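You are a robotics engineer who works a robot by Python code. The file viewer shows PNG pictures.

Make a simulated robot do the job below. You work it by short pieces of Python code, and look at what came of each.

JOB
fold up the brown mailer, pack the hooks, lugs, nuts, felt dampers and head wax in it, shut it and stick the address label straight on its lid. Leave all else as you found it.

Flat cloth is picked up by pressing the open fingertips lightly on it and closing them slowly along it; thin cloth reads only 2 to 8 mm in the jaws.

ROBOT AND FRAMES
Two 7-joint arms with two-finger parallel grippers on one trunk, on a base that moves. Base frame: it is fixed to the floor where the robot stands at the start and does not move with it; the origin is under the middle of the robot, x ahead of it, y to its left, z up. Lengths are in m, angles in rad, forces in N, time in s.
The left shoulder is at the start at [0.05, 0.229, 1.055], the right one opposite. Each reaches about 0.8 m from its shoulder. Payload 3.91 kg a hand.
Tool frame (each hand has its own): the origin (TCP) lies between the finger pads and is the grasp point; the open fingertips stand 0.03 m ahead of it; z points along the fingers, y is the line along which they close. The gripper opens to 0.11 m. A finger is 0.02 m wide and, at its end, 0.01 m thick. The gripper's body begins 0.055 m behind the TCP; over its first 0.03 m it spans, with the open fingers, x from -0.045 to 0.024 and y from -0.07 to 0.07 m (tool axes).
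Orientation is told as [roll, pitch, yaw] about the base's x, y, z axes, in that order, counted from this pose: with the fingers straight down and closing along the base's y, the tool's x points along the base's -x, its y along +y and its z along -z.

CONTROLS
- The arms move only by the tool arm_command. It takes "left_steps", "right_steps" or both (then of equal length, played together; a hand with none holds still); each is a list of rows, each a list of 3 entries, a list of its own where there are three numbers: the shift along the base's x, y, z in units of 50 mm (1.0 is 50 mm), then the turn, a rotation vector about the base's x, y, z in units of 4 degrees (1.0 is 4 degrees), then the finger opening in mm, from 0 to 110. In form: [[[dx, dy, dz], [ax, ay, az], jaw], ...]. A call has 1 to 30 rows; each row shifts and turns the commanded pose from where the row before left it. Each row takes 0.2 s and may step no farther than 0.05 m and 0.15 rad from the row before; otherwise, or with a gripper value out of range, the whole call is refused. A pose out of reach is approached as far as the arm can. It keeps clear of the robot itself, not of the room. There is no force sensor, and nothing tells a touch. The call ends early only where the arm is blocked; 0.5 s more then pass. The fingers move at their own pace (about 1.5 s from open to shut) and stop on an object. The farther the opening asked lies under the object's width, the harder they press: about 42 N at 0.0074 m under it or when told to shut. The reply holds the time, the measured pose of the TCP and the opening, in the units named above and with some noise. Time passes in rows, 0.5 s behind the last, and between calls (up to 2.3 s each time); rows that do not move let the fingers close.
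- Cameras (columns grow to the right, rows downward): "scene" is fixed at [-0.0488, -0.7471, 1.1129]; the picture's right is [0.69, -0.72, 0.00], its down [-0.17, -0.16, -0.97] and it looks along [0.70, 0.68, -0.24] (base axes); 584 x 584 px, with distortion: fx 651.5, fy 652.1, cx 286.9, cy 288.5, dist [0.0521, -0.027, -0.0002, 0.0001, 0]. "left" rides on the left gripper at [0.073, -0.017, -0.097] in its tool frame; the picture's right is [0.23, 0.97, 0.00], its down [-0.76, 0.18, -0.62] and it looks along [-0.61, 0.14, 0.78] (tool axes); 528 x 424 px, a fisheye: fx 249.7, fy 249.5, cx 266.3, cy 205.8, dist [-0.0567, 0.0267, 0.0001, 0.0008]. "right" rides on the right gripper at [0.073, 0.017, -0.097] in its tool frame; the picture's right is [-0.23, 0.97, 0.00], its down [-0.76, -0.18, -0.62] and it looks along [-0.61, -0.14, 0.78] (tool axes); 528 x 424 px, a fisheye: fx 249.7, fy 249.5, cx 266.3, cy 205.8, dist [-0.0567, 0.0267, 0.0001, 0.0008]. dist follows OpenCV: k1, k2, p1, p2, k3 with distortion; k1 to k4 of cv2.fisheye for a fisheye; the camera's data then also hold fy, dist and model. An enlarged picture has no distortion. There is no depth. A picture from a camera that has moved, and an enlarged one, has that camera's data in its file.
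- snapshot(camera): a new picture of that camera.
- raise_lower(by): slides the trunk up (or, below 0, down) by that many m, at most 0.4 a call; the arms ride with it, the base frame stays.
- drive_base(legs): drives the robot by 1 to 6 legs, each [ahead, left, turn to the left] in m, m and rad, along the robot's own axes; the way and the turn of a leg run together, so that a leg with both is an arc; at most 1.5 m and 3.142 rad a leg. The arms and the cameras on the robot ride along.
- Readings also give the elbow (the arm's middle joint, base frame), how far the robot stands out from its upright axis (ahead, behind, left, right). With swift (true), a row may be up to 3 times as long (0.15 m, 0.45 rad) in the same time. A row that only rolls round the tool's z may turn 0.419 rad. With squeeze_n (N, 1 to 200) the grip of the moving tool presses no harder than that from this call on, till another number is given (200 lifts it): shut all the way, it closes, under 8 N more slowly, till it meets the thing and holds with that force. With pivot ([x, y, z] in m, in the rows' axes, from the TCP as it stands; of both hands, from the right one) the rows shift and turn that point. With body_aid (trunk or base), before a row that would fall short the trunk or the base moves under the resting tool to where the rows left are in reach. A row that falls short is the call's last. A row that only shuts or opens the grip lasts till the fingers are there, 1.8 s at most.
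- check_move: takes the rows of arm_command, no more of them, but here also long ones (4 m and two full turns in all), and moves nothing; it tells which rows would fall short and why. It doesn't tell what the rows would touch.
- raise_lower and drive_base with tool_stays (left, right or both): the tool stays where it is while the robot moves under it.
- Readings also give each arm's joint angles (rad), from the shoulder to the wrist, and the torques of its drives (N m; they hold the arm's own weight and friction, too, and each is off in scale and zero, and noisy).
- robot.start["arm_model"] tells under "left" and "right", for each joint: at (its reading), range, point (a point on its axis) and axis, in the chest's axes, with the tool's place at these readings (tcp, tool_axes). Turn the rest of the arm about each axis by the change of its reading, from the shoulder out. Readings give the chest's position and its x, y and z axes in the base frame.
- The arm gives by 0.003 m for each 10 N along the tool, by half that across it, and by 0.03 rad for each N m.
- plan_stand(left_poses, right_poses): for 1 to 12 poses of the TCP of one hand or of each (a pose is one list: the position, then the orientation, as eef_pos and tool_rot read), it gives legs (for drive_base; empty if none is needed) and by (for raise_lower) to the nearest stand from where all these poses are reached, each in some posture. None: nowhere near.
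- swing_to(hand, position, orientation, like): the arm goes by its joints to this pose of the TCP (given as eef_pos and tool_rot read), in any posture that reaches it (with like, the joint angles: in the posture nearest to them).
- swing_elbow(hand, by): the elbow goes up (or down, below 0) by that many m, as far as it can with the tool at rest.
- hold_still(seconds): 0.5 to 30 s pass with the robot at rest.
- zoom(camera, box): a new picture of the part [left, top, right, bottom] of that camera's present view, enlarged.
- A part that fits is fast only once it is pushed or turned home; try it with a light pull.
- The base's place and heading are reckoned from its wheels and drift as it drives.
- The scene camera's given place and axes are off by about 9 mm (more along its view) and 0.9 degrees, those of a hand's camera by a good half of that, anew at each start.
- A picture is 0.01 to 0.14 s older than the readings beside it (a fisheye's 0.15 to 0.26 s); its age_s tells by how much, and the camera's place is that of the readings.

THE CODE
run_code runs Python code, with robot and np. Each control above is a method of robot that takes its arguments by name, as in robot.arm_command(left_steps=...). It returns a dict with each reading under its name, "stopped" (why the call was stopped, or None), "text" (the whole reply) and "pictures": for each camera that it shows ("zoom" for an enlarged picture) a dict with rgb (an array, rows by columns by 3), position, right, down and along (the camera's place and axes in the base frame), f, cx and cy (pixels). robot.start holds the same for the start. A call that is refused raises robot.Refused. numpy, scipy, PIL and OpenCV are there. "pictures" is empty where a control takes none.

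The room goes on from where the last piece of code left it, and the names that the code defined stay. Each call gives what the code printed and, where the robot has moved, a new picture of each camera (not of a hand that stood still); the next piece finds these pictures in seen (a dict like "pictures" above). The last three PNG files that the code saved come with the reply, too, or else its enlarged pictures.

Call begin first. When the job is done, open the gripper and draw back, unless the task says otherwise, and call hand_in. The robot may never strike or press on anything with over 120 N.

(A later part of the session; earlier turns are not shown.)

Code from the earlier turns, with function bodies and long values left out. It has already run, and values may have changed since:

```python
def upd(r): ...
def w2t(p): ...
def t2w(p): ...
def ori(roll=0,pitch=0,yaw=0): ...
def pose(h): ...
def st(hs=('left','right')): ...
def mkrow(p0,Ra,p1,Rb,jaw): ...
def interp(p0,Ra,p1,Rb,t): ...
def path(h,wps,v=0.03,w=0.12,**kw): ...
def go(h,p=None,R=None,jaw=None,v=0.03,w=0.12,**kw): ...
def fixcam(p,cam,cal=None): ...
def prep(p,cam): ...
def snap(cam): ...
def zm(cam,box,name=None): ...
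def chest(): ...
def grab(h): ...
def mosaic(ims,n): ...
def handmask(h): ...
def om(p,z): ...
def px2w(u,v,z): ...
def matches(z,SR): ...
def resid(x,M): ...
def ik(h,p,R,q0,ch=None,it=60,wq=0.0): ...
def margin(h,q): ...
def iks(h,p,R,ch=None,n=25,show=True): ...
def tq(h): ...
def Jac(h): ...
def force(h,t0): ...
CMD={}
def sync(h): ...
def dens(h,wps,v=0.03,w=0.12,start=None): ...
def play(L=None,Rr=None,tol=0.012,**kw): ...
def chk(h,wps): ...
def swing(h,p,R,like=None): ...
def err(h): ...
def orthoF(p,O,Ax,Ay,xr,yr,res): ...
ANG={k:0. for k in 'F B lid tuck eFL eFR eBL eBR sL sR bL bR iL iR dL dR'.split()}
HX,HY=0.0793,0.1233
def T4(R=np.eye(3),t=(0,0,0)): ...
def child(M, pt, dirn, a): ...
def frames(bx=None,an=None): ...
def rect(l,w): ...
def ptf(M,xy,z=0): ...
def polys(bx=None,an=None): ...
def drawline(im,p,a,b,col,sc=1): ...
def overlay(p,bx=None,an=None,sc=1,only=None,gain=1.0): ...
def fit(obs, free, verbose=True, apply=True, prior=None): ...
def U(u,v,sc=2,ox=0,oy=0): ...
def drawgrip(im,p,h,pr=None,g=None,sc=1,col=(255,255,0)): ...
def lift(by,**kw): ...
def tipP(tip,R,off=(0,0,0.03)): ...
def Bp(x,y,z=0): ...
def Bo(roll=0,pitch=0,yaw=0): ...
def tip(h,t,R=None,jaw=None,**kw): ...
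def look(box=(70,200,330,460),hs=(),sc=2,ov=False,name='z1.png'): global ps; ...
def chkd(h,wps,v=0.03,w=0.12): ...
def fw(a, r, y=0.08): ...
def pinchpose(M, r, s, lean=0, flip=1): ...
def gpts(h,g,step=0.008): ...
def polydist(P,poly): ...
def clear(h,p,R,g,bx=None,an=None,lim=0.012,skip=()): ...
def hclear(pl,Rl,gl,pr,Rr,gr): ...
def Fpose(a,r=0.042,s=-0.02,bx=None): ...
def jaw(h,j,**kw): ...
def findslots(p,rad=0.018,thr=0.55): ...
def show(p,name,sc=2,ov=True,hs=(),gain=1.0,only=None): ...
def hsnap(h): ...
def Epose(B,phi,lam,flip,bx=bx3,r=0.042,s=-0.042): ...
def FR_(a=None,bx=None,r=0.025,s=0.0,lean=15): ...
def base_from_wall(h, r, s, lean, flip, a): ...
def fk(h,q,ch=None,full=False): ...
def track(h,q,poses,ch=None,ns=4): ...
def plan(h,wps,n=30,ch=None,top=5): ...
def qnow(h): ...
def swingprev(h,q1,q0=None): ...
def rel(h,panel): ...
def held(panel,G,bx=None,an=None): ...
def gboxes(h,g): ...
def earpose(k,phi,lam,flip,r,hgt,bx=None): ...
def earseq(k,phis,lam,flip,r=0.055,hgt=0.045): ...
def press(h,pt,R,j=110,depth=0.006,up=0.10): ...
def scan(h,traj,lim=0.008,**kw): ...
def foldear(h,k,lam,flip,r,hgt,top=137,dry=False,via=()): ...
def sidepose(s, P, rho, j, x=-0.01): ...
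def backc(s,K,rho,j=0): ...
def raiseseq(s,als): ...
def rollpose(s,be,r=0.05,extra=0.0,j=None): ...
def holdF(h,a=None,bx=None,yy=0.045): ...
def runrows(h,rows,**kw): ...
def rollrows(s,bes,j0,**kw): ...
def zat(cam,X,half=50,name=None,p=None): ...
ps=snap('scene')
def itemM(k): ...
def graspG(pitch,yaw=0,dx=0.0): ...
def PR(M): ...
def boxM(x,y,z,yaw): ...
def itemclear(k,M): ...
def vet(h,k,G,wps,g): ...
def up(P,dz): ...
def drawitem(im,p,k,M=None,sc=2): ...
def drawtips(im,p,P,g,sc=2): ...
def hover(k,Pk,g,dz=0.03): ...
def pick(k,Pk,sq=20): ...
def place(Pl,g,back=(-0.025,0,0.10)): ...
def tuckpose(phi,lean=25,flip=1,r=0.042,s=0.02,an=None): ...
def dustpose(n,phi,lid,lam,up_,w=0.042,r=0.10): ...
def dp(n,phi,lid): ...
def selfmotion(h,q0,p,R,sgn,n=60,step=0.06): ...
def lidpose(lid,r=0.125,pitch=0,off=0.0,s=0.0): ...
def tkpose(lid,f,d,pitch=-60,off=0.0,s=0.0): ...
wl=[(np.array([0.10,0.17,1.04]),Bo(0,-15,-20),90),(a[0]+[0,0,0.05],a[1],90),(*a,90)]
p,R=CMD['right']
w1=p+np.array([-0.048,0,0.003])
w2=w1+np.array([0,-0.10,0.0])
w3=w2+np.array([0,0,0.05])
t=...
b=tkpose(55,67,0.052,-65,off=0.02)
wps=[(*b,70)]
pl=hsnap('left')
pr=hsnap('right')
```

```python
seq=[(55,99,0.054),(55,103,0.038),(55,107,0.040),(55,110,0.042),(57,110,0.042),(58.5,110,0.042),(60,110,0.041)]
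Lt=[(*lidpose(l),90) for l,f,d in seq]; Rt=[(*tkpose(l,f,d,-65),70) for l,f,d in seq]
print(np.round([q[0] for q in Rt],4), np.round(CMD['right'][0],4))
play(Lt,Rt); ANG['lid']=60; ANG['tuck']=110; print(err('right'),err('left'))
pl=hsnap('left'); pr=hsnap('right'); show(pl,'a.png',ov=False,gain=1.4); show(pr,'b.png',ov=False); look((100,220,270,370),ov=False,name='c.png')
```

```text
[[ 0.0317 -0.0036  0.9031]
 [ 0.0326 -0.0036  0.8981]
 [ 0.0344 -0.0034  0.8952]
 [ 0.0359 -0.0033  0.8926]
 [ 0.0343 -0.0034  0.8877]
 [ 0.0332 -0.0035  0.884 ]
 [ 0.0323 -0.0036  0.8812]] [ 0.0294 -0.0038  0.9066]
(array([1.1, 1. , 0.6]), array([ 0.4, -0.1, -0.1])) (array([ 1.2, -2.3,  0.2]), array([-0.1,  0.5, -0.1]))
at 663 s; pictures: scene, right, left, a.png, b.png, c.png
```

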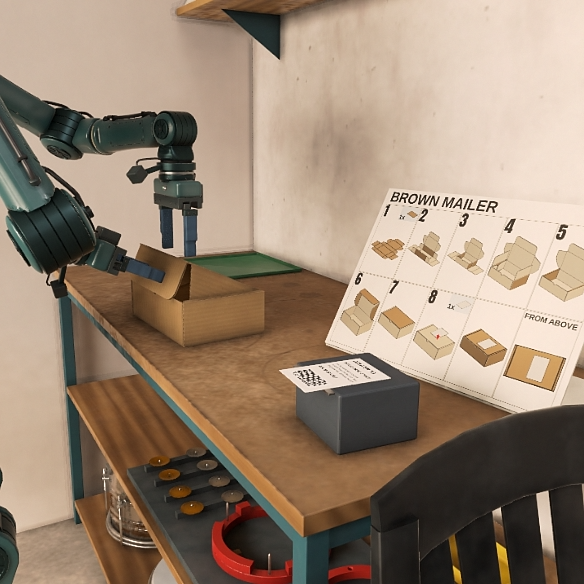

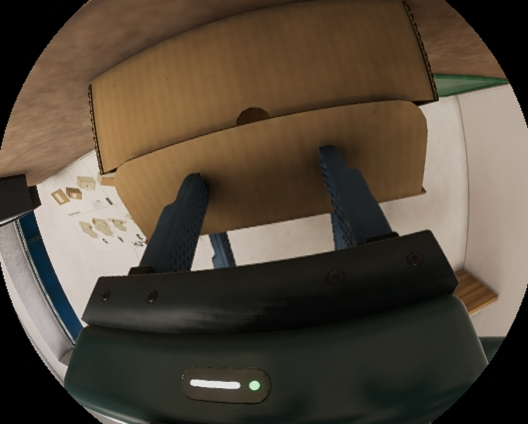

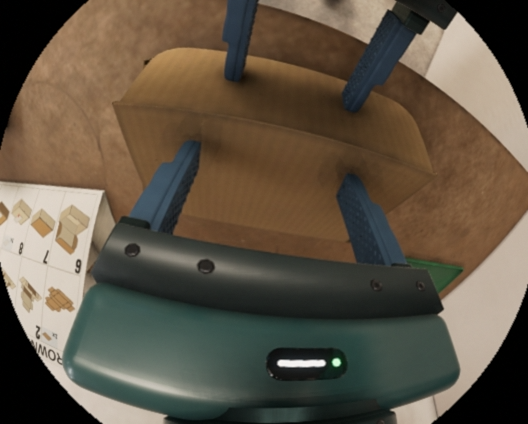

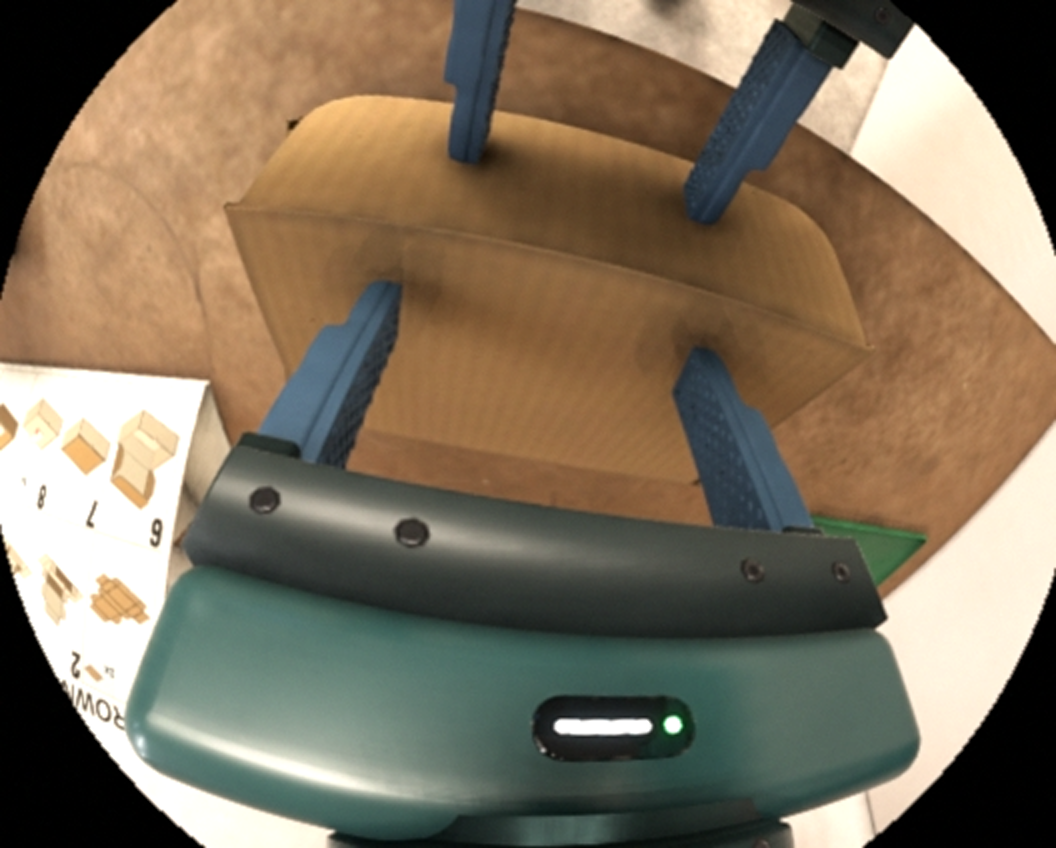

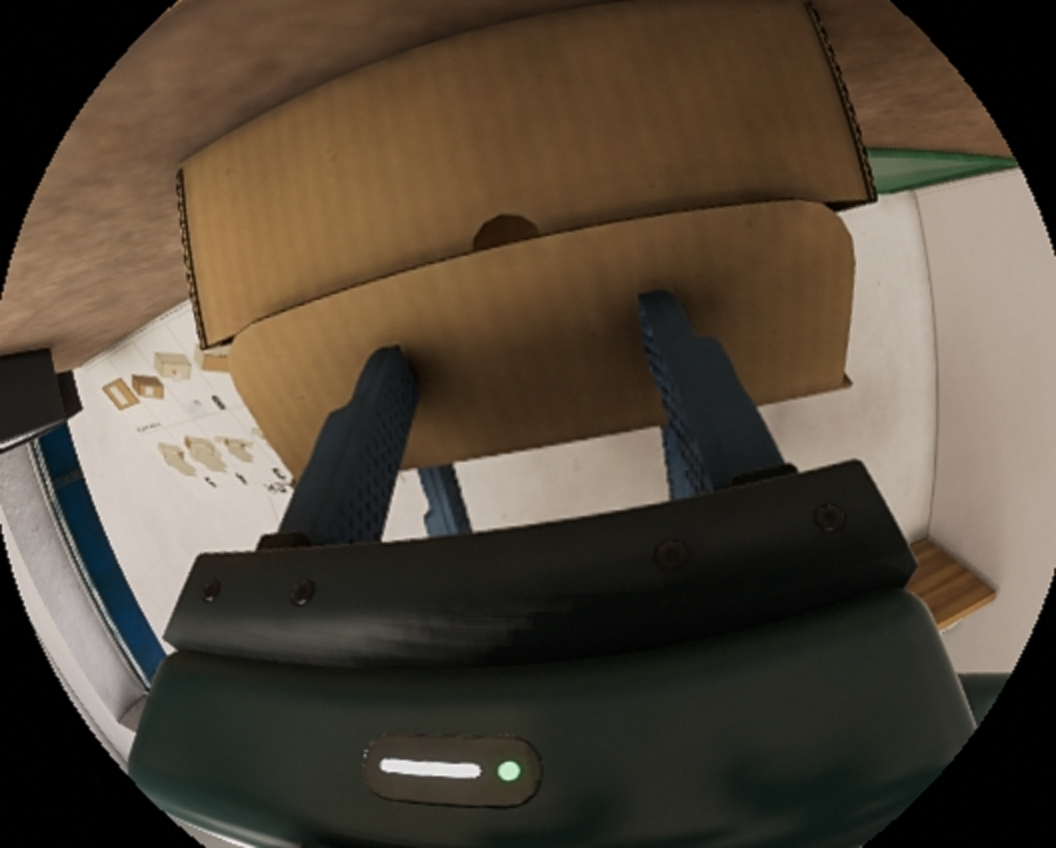

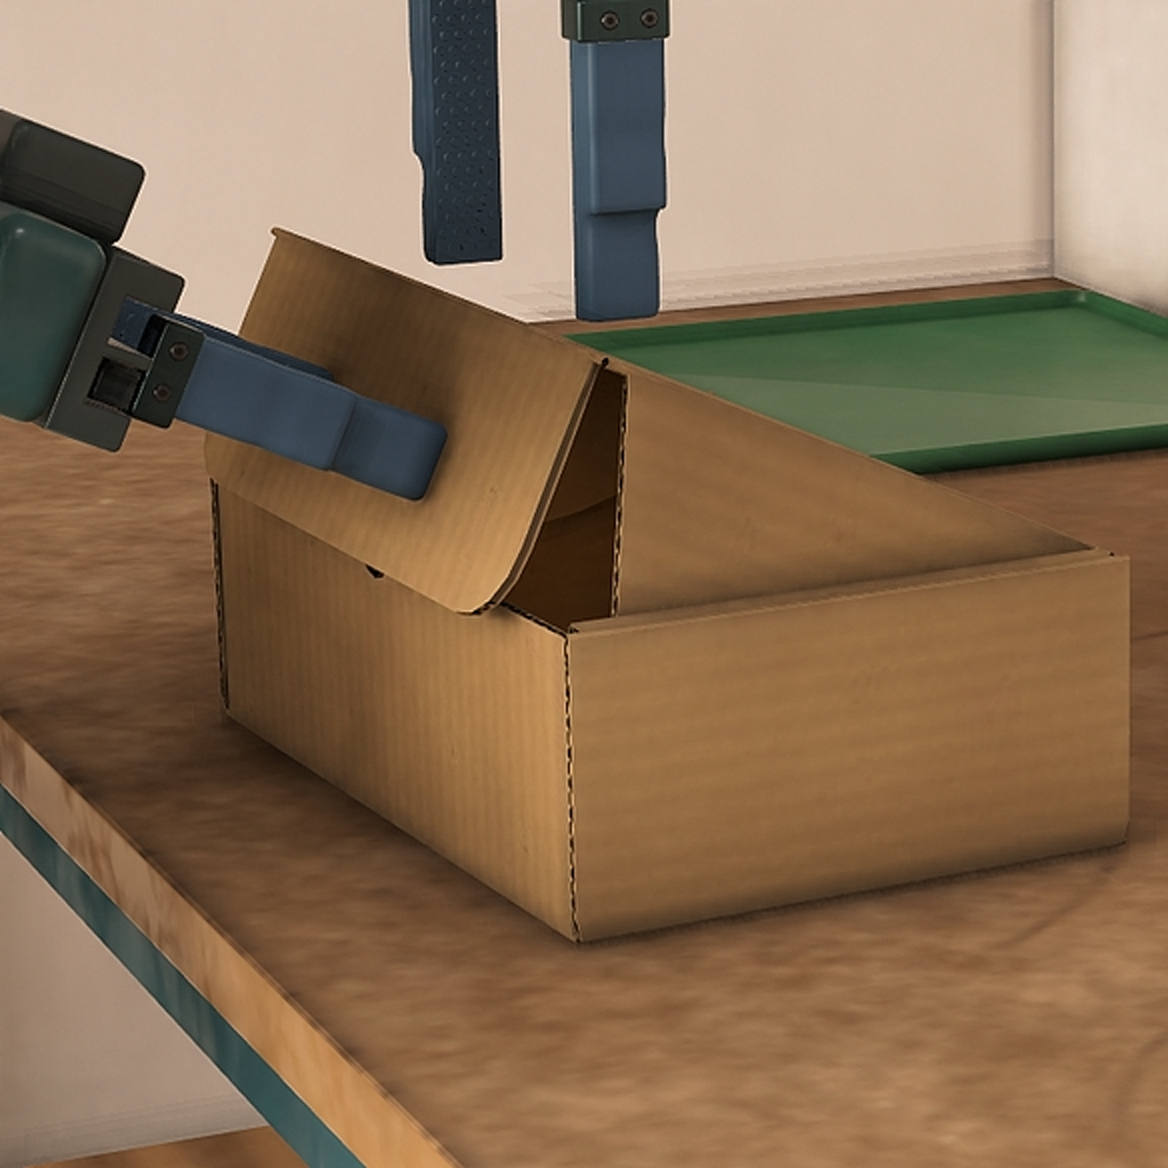

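```python
o=-0.0015
obs=[(ps,'sR',(0,-0.08,o),U(578,942)),(ps,'sR',(0.079,-0.08,o),U(569,632)),(ps,'sR',(0.079,0.08,o),U(1129,556)),(ps,'sR',(0,0.08,o),U(1128,843)),
(ps,'lid',(0.1555,-0.112),U(605,361)),(ps,'lid',(0.1555,0.112),U(275,231)),(ps,'tuck',(0.074,-0.092,o),U(463,611)),
(pr,'sR',(0.079,-0.08,o),U(200,349)),(pr,'sR',(0,-0.08,o),U(177,172)),(pr,'sL',(0.079,0.08,o),U(877,201)),(pr,'tuck',(0.074,0.092,o),U(812,201)),
(pl,'lid',(0.1555,-0.112),U(226,206)),(pl,'lid',(0.1555,0.112),U(873,349))]
fit(obs,['x','y','yaw','lid','tuck'])
def blockpose(g=0.001,z=0.052):
    R=Bo(0,0,0); return tipP(Bp(HX+0.0015+0.01+g,0,z),R),R
a=blockpose(); print(np.round(a[0],3),clear('left',*a,100,an={'lid':53},lim=0.03))
p=CMD['left'][0]
wl=[(p+[0,0,0.03],a[1],100),(np.r_[blockpose(0.012)[0][:2],p[2]+0.02],a[1],100),(*blockpose(0.012),100)]
print(scan('left',dens('left',wl,0.01,0.05),lim=0.02)); print(chkd('left',wl+[(*a,100)])[:300])
show(pl,'a.png'); show(pr,'b.png'); show(ps,'c.png')
```

```text
{'x': 0.1422, 'y': 0.0071, 'yaw': 4.3676} {'lid': 65.2, 'tuck': 90.2} res mm [0.8 0.3 1.2 1.5 1.  1.3 2.1 2.3 2.  1.4 2.4 0.9 1.2]
[0.234 0.014 0.844] {'B': (1, 'tip+'), 'lid': (1, 'tip+')}
{'lid': (11, 'fin+', 28), 'tuck': (19, 'tip+', 0), 'B': (11, 'fin+', 28)}
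left hand would fall short: row 9, 10 (row 9: joint 4 at its end (1 is at the shoulder); short by 0.01 m and 0.0 rad; the last pose is in reach with the trunk moved by -0.05 m; with body_aid the robot looks for a place from which the rows are in reach)
at 663 s; pictures: scene, a.png, b.png, c.png
```

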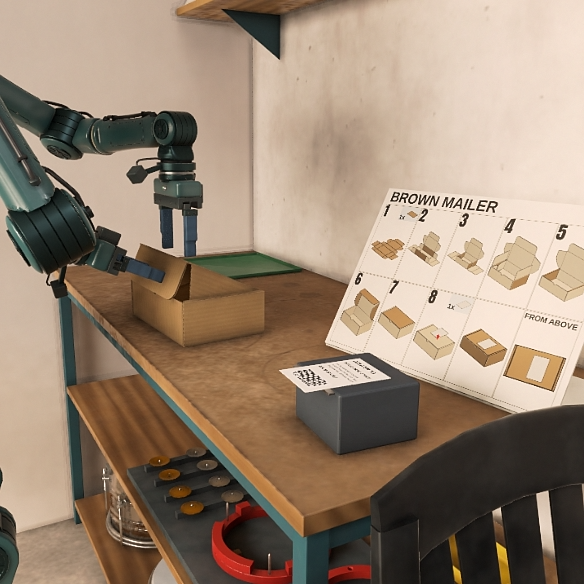

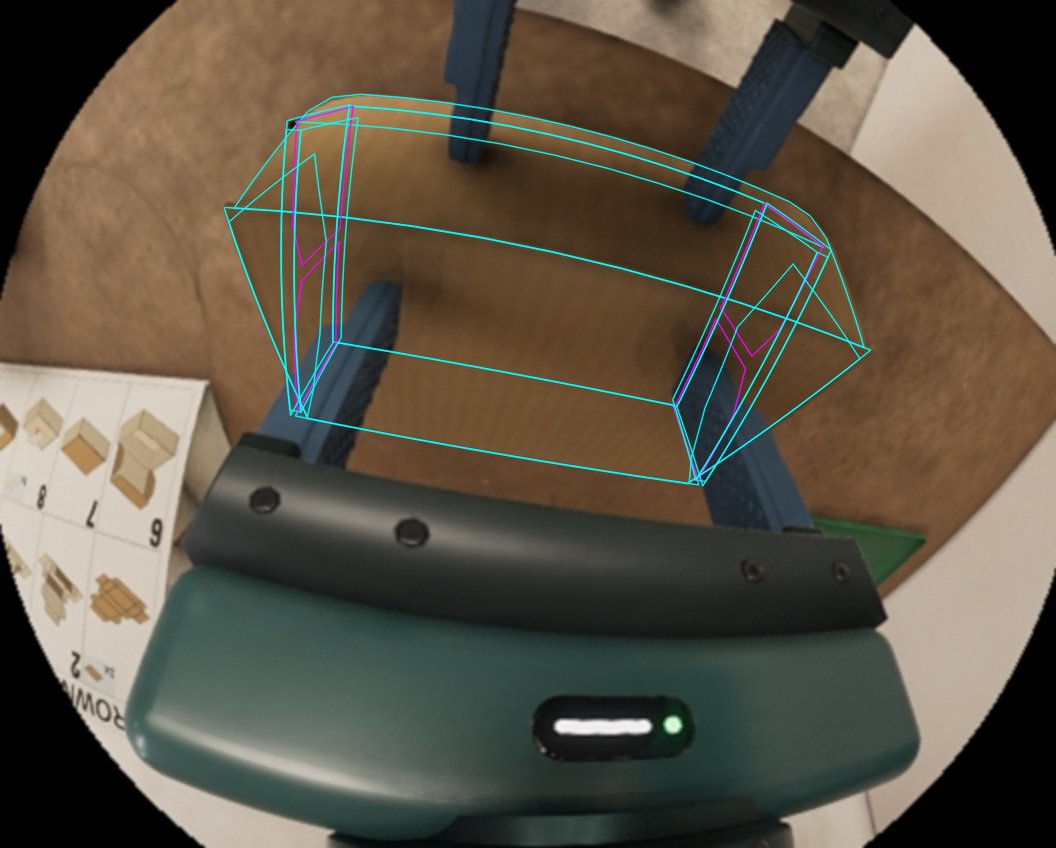

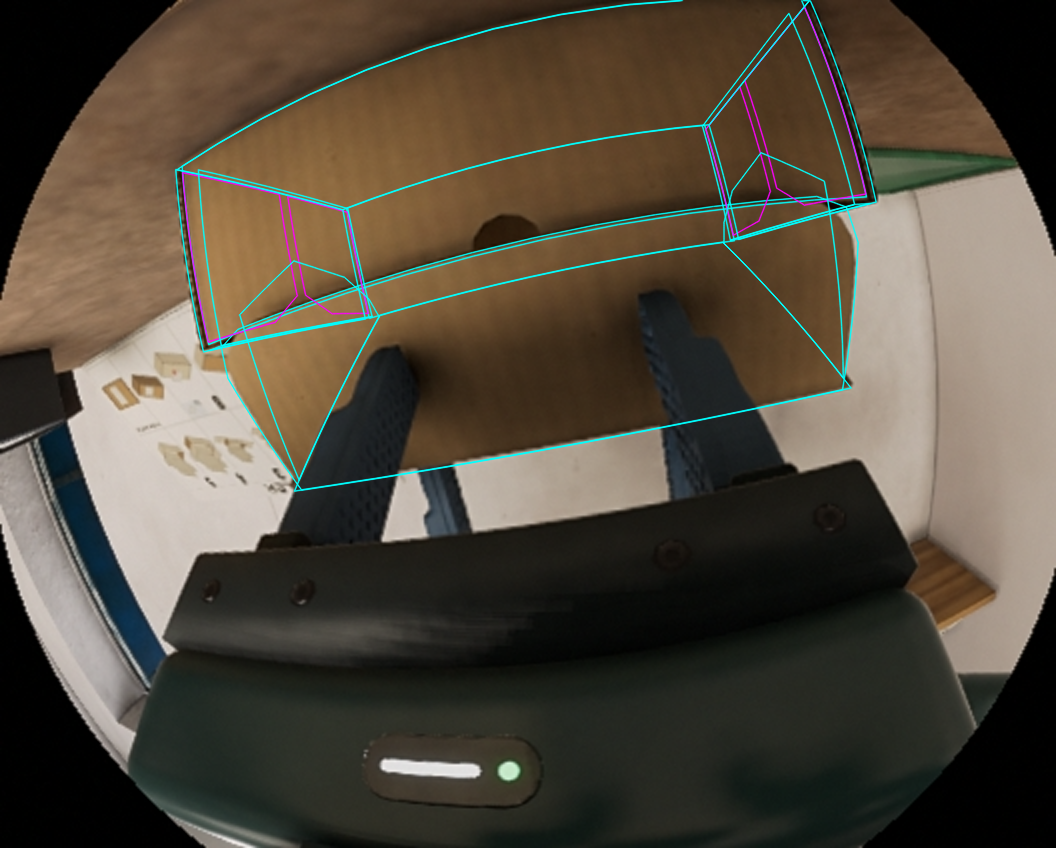

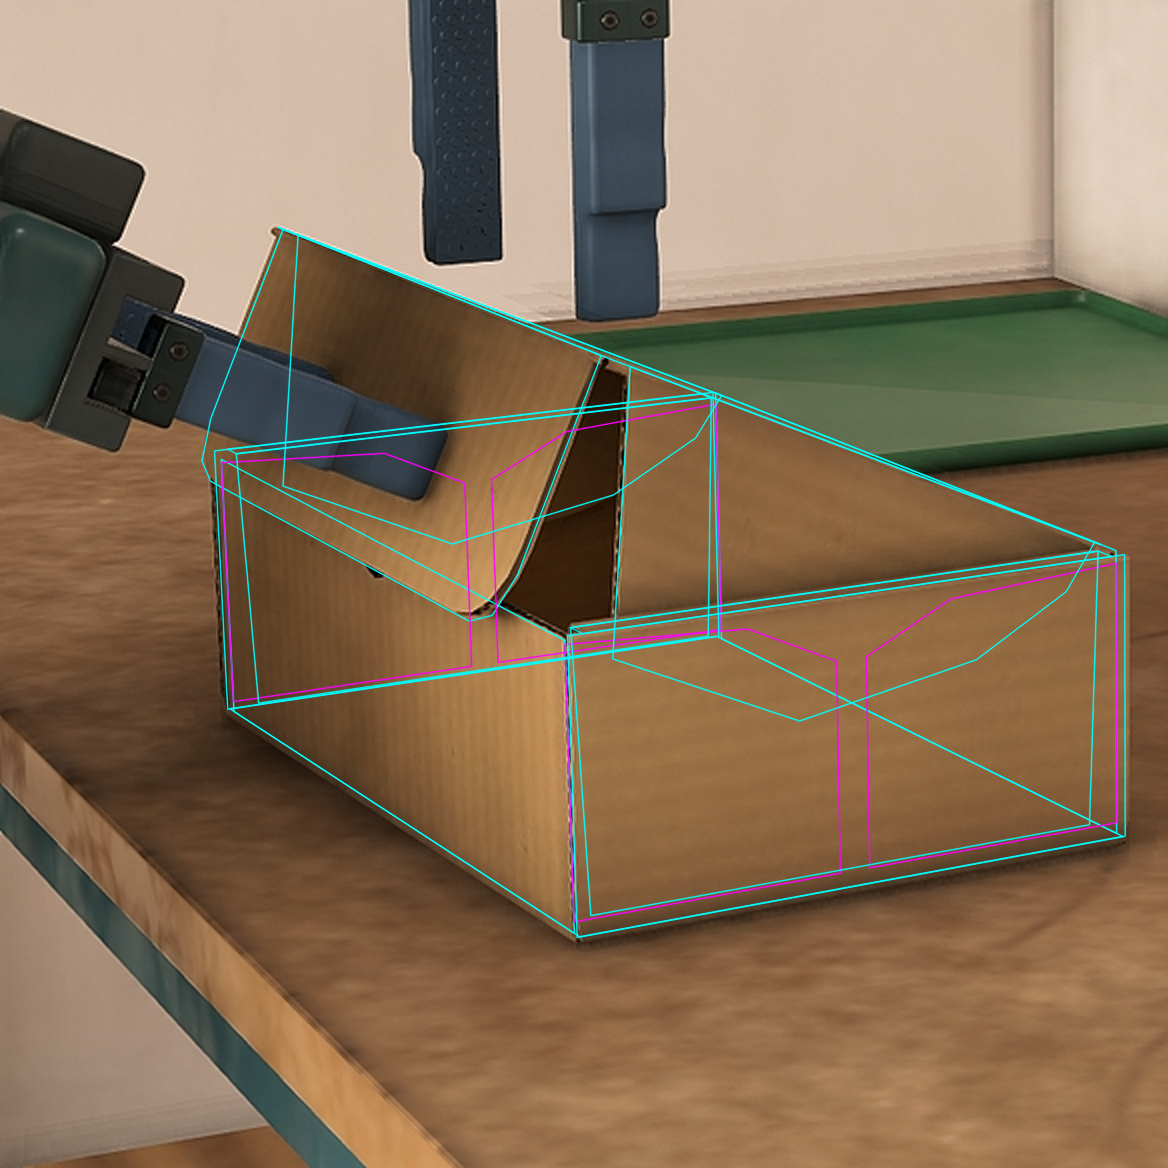

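```python
c0={h:CMD[h] for h in CMD}
r=upd(robot.raise_lower(by=-0.06,tool_stays='both')); print(r['stopped']); print(err('left'),err('right')); st()
t=chkd('left',wl+[(*a,100)]); print(t[:300])
if t.startswith('every'):
    path('left',wl,v=0.02); print(err('left'))
    pl=hsnap('left'); pr=hsnap('right'); show(pl,'a.png'); show(pr,'b.png'); look((100,190,300,390),ov=True,name='c.png')
```

```text
None
(array([ 0.9, -2.2,  0.6]), array([-0.2,  0.6, -0.1])) (array([1.3, 1.1, 0.8]), array([ 0.3,  0.2, -0.1]))
left [1.102e-01 3.000e-04 9.344e-01] [-0.1  0.6  4.5] gap 0.0903 q [ 1.09  0.16 -1.23  1.51  1.08 -1.77  1.28] el [-0.01  0.27  1.07]
right [ 0.0336 -0.0024  0.882 ] [  0.7 -64.9   3.8] gap 0.0701 q [ 0.49  0.38 -1.52  2.03 -0.62 -1.55  1.46] el [-0.14 -0.32  0.95]
t 664.6 stopped None chest [-0.3364  0.0053  1.2095]
every row is in reach
(array([-0.6, -1.1,  1. ]), array([-0.2,  0.7, -0. ]))
at 669 s; pictures: scene, left, a.png, b.png, c.png
```

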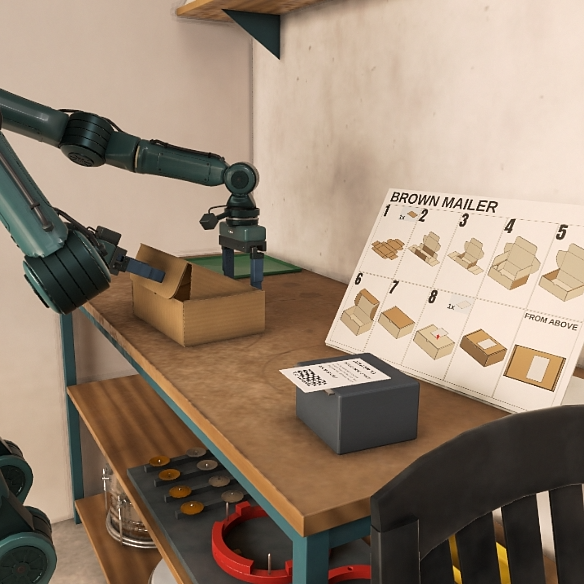

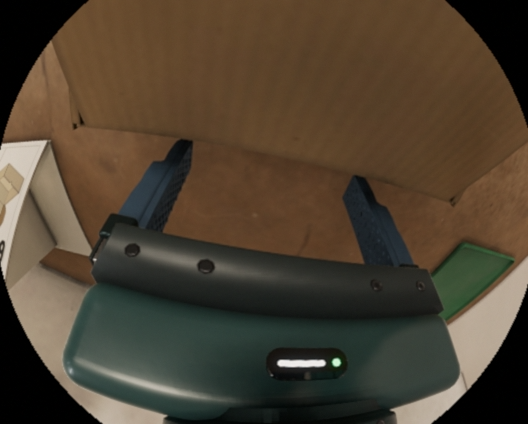

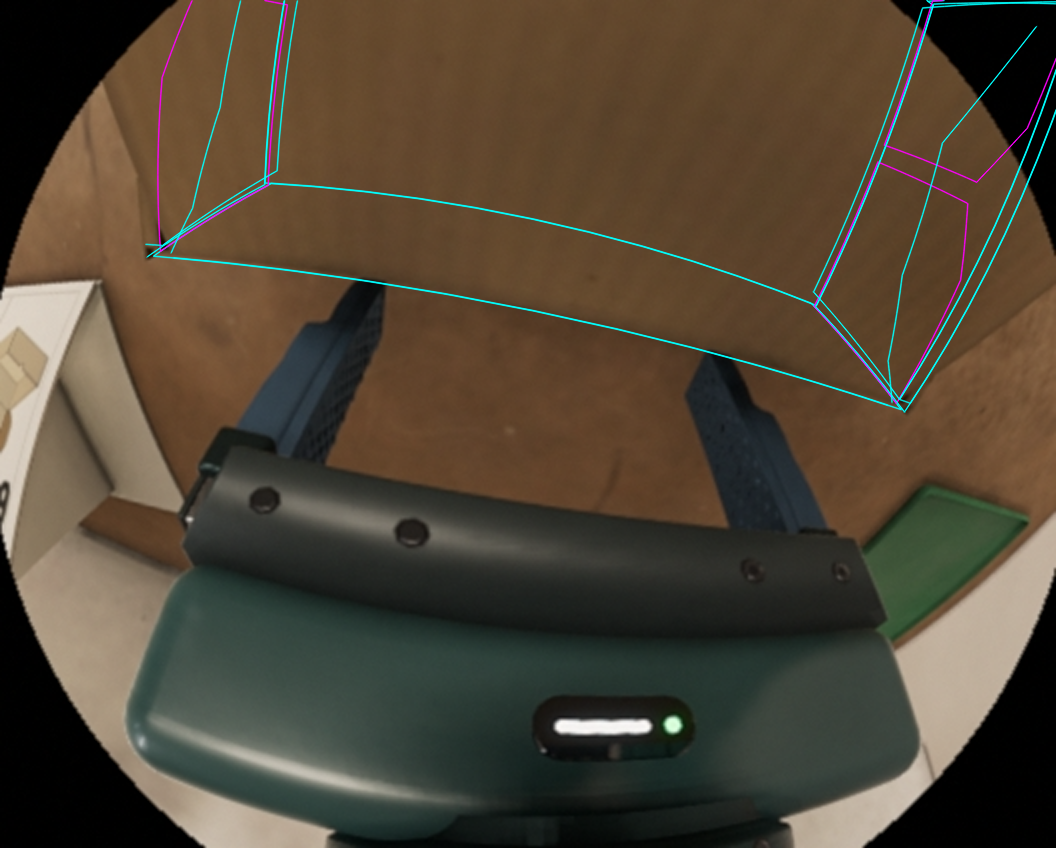

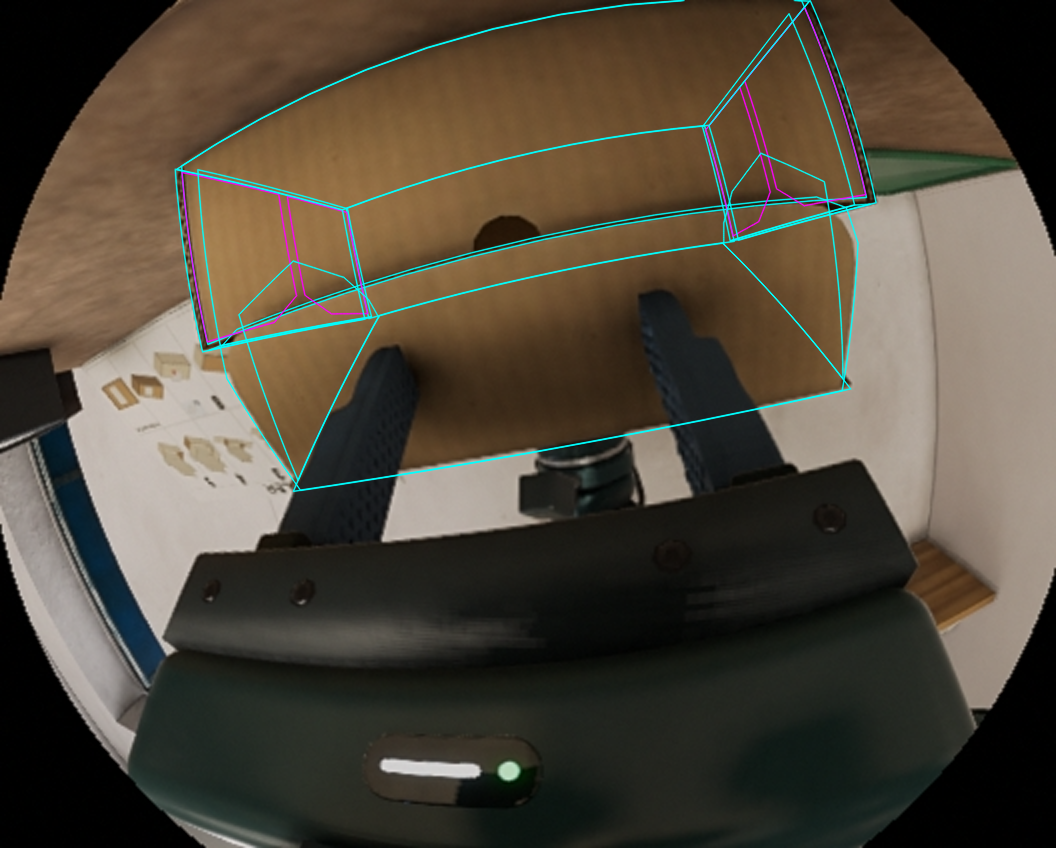

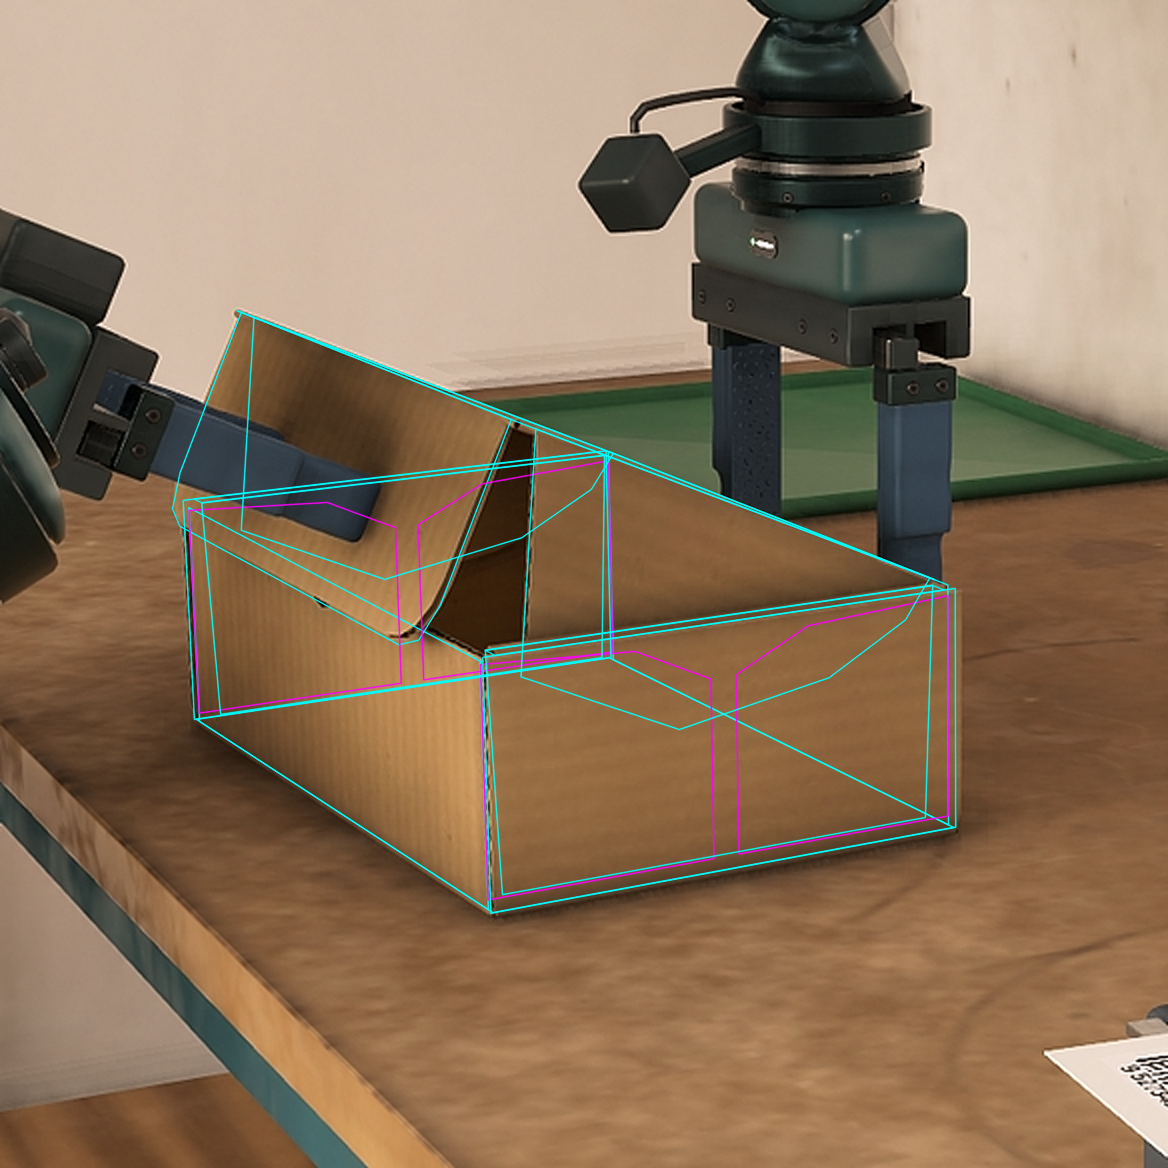

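```python
go('left',*blockpose(0.0005),100,v=0.005)
M=frames()['tuck']; p,R=CMD['right']
for e in (0.01,-0.01): print(np.round((p+R@np.array([e,0,0.03])-M[:3,3])@M[:3,:3],4))
def tk2(lid,f,dc,pitch=-65,off=0.0,s=0.0):
    # dc: place of the fingertip's centre along the tuck
    M=frames(None,{'lid':lid,'tuck':f})['tuck']; R=Bo(0,pitch,0); n=M[:3,2]
    c=ptf(M,(dc,s),-0.0015-off-0.01*abs(R[:,0]@n))[0]
    return c-R@np.array([0,0,0.03]),R
dc,s0,_=(p+R@np.array([0,0,0.03])-M[:3,3])@M[:3,:3]; print(dc,s0)
seq=[(63.5,90),(62,90),(60.5,90),(59,91),(58,93),(57.5,96)]
Rt=[(*tk2(l,f,dc,s=s0),70) for l,f in seq]; print(np.round([q[0] for q in Rt],4), np.round(p,4))
play(None,Rt); ANG['lid']=57.5; ANG['tuck']=96
pr=hsnap('right'); show(pr,'b.png'); look((100,190,300,390),ov=True,name='c.png')
```

```text
[ 0.0523 -0.0022 -0.0041]
[ 0.0323 -0.0021 -0.004 ]
0.04228921169589707 -0.0021488260688652156
[[ 0.0352 -0.0033  0.885 ]
 [ 0.0358 -0.0032  0.8893]
 [ 0.0366 -0.0032  0.8936]
 [ 0.0383 -0.003   0.8973]
 [ 0.0405 -0.0029  0.8992]
 [ 0.0432 -0.0027  0.8992]] [ 0.0323 -0.0036  0.8812]
at 672 s; pictures: scene, right, left, b.png, c.png
```

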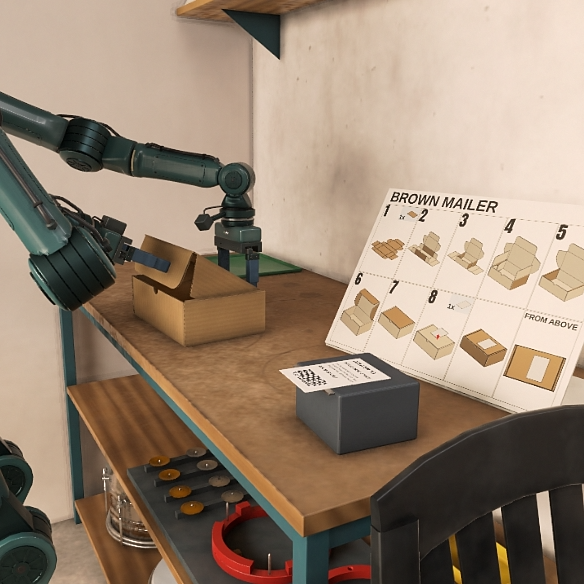

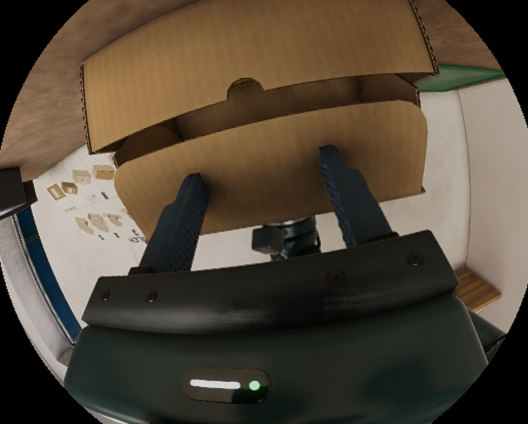

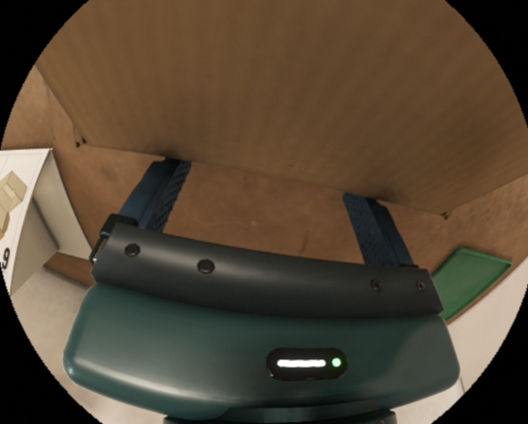

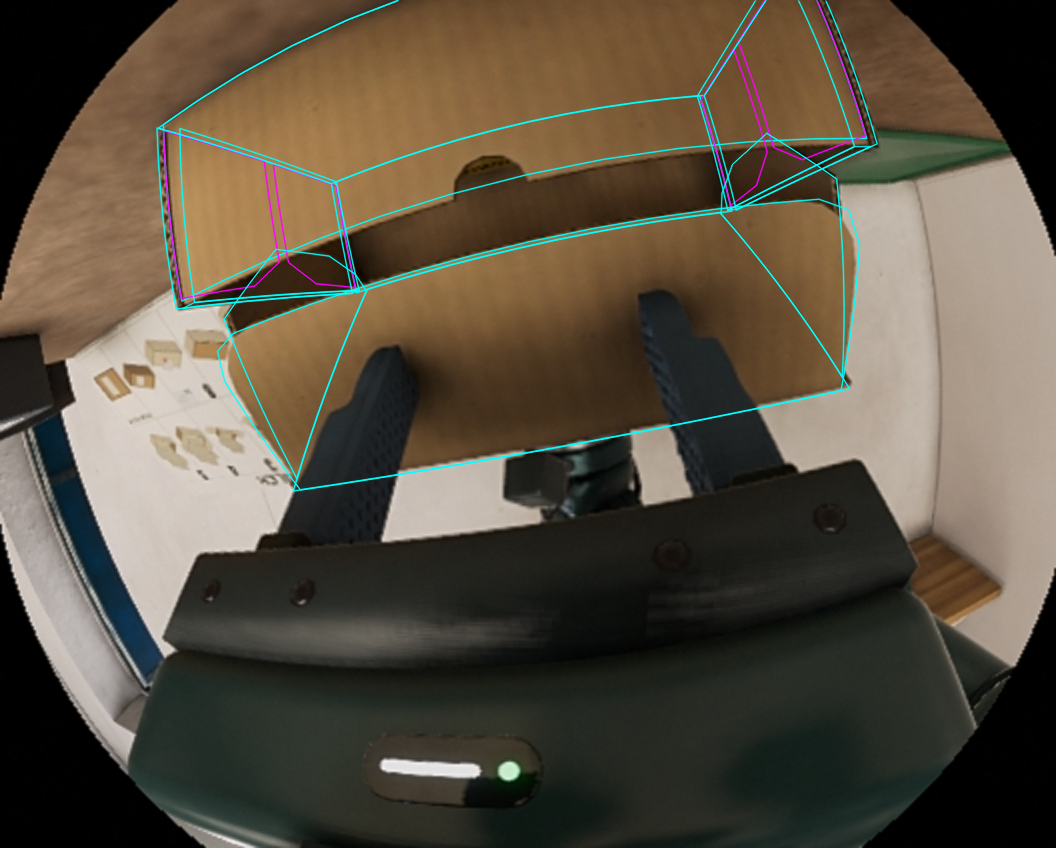

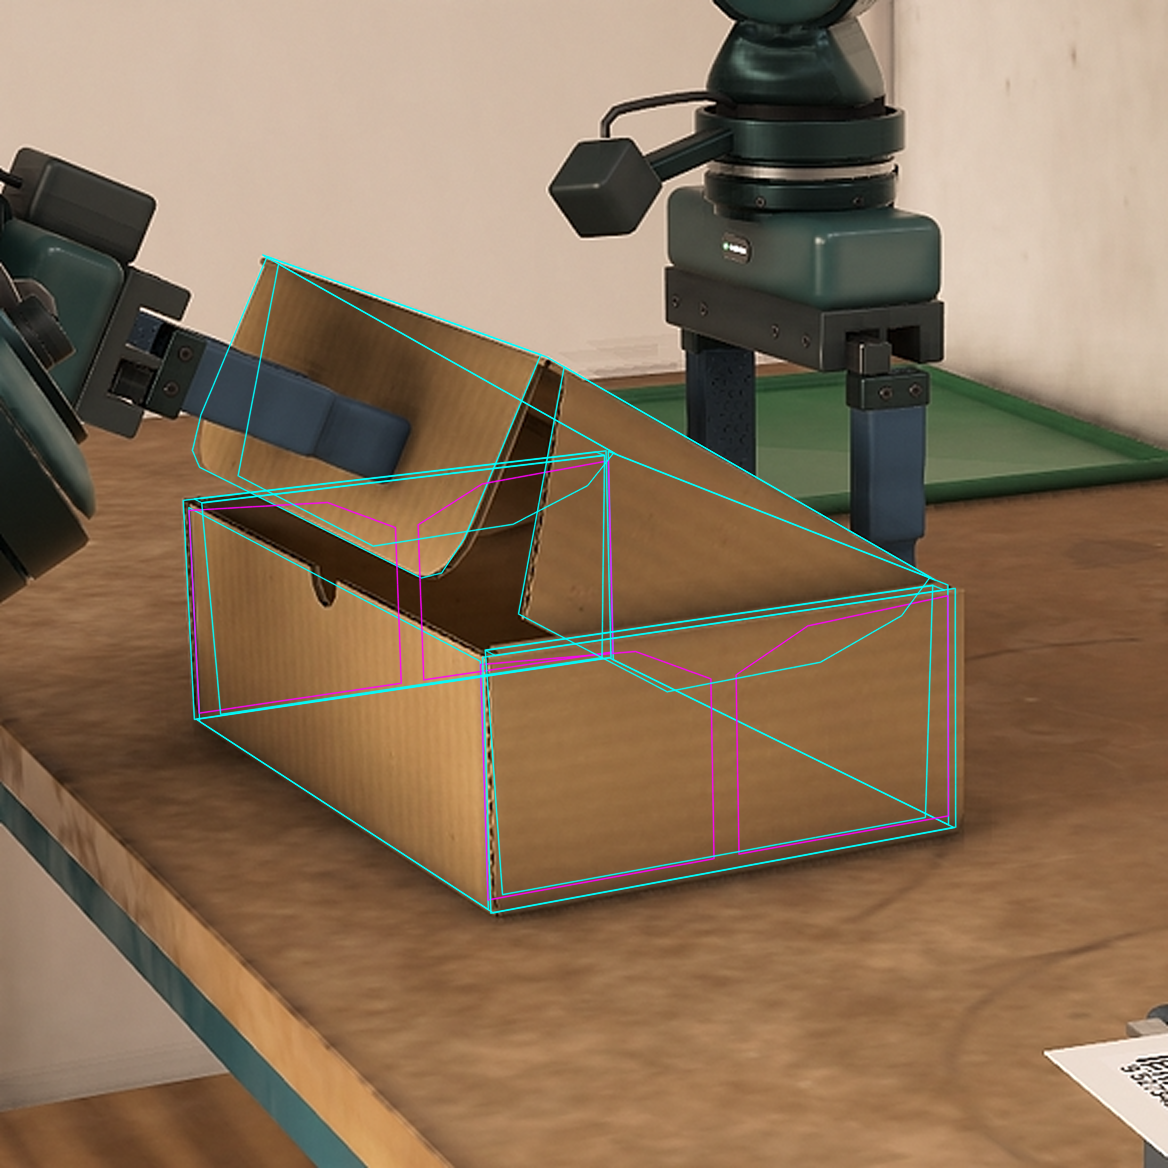

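```python
seq=[(57.5,99),(57.5,102),(58,105),(58.5,107),(59,109),(60,109)]
play(None,[(*tk2(l,f,dc,s=s0),70) for l,f in seq]); ANG['lid']=60; ANG['tuck']=109; print(err('right'),err('left'))
pr=hsnap('right'); show(pr,'b.png',ov=False); look((110,220,230,340),ov=False,name='a.png'); show(ps,'c.png',only=['tuck','F','lid','sR'])
```

```text
(array([2.5, 1.8, 0.8]), array([ 0.4, -0. , -0. ])) (array([ 0.3, -1.5,  0.5]), array([-0.2,  0.4, -0. ]))
at 674 s; pictures: scene, right, b.png, a.png, c.png
```

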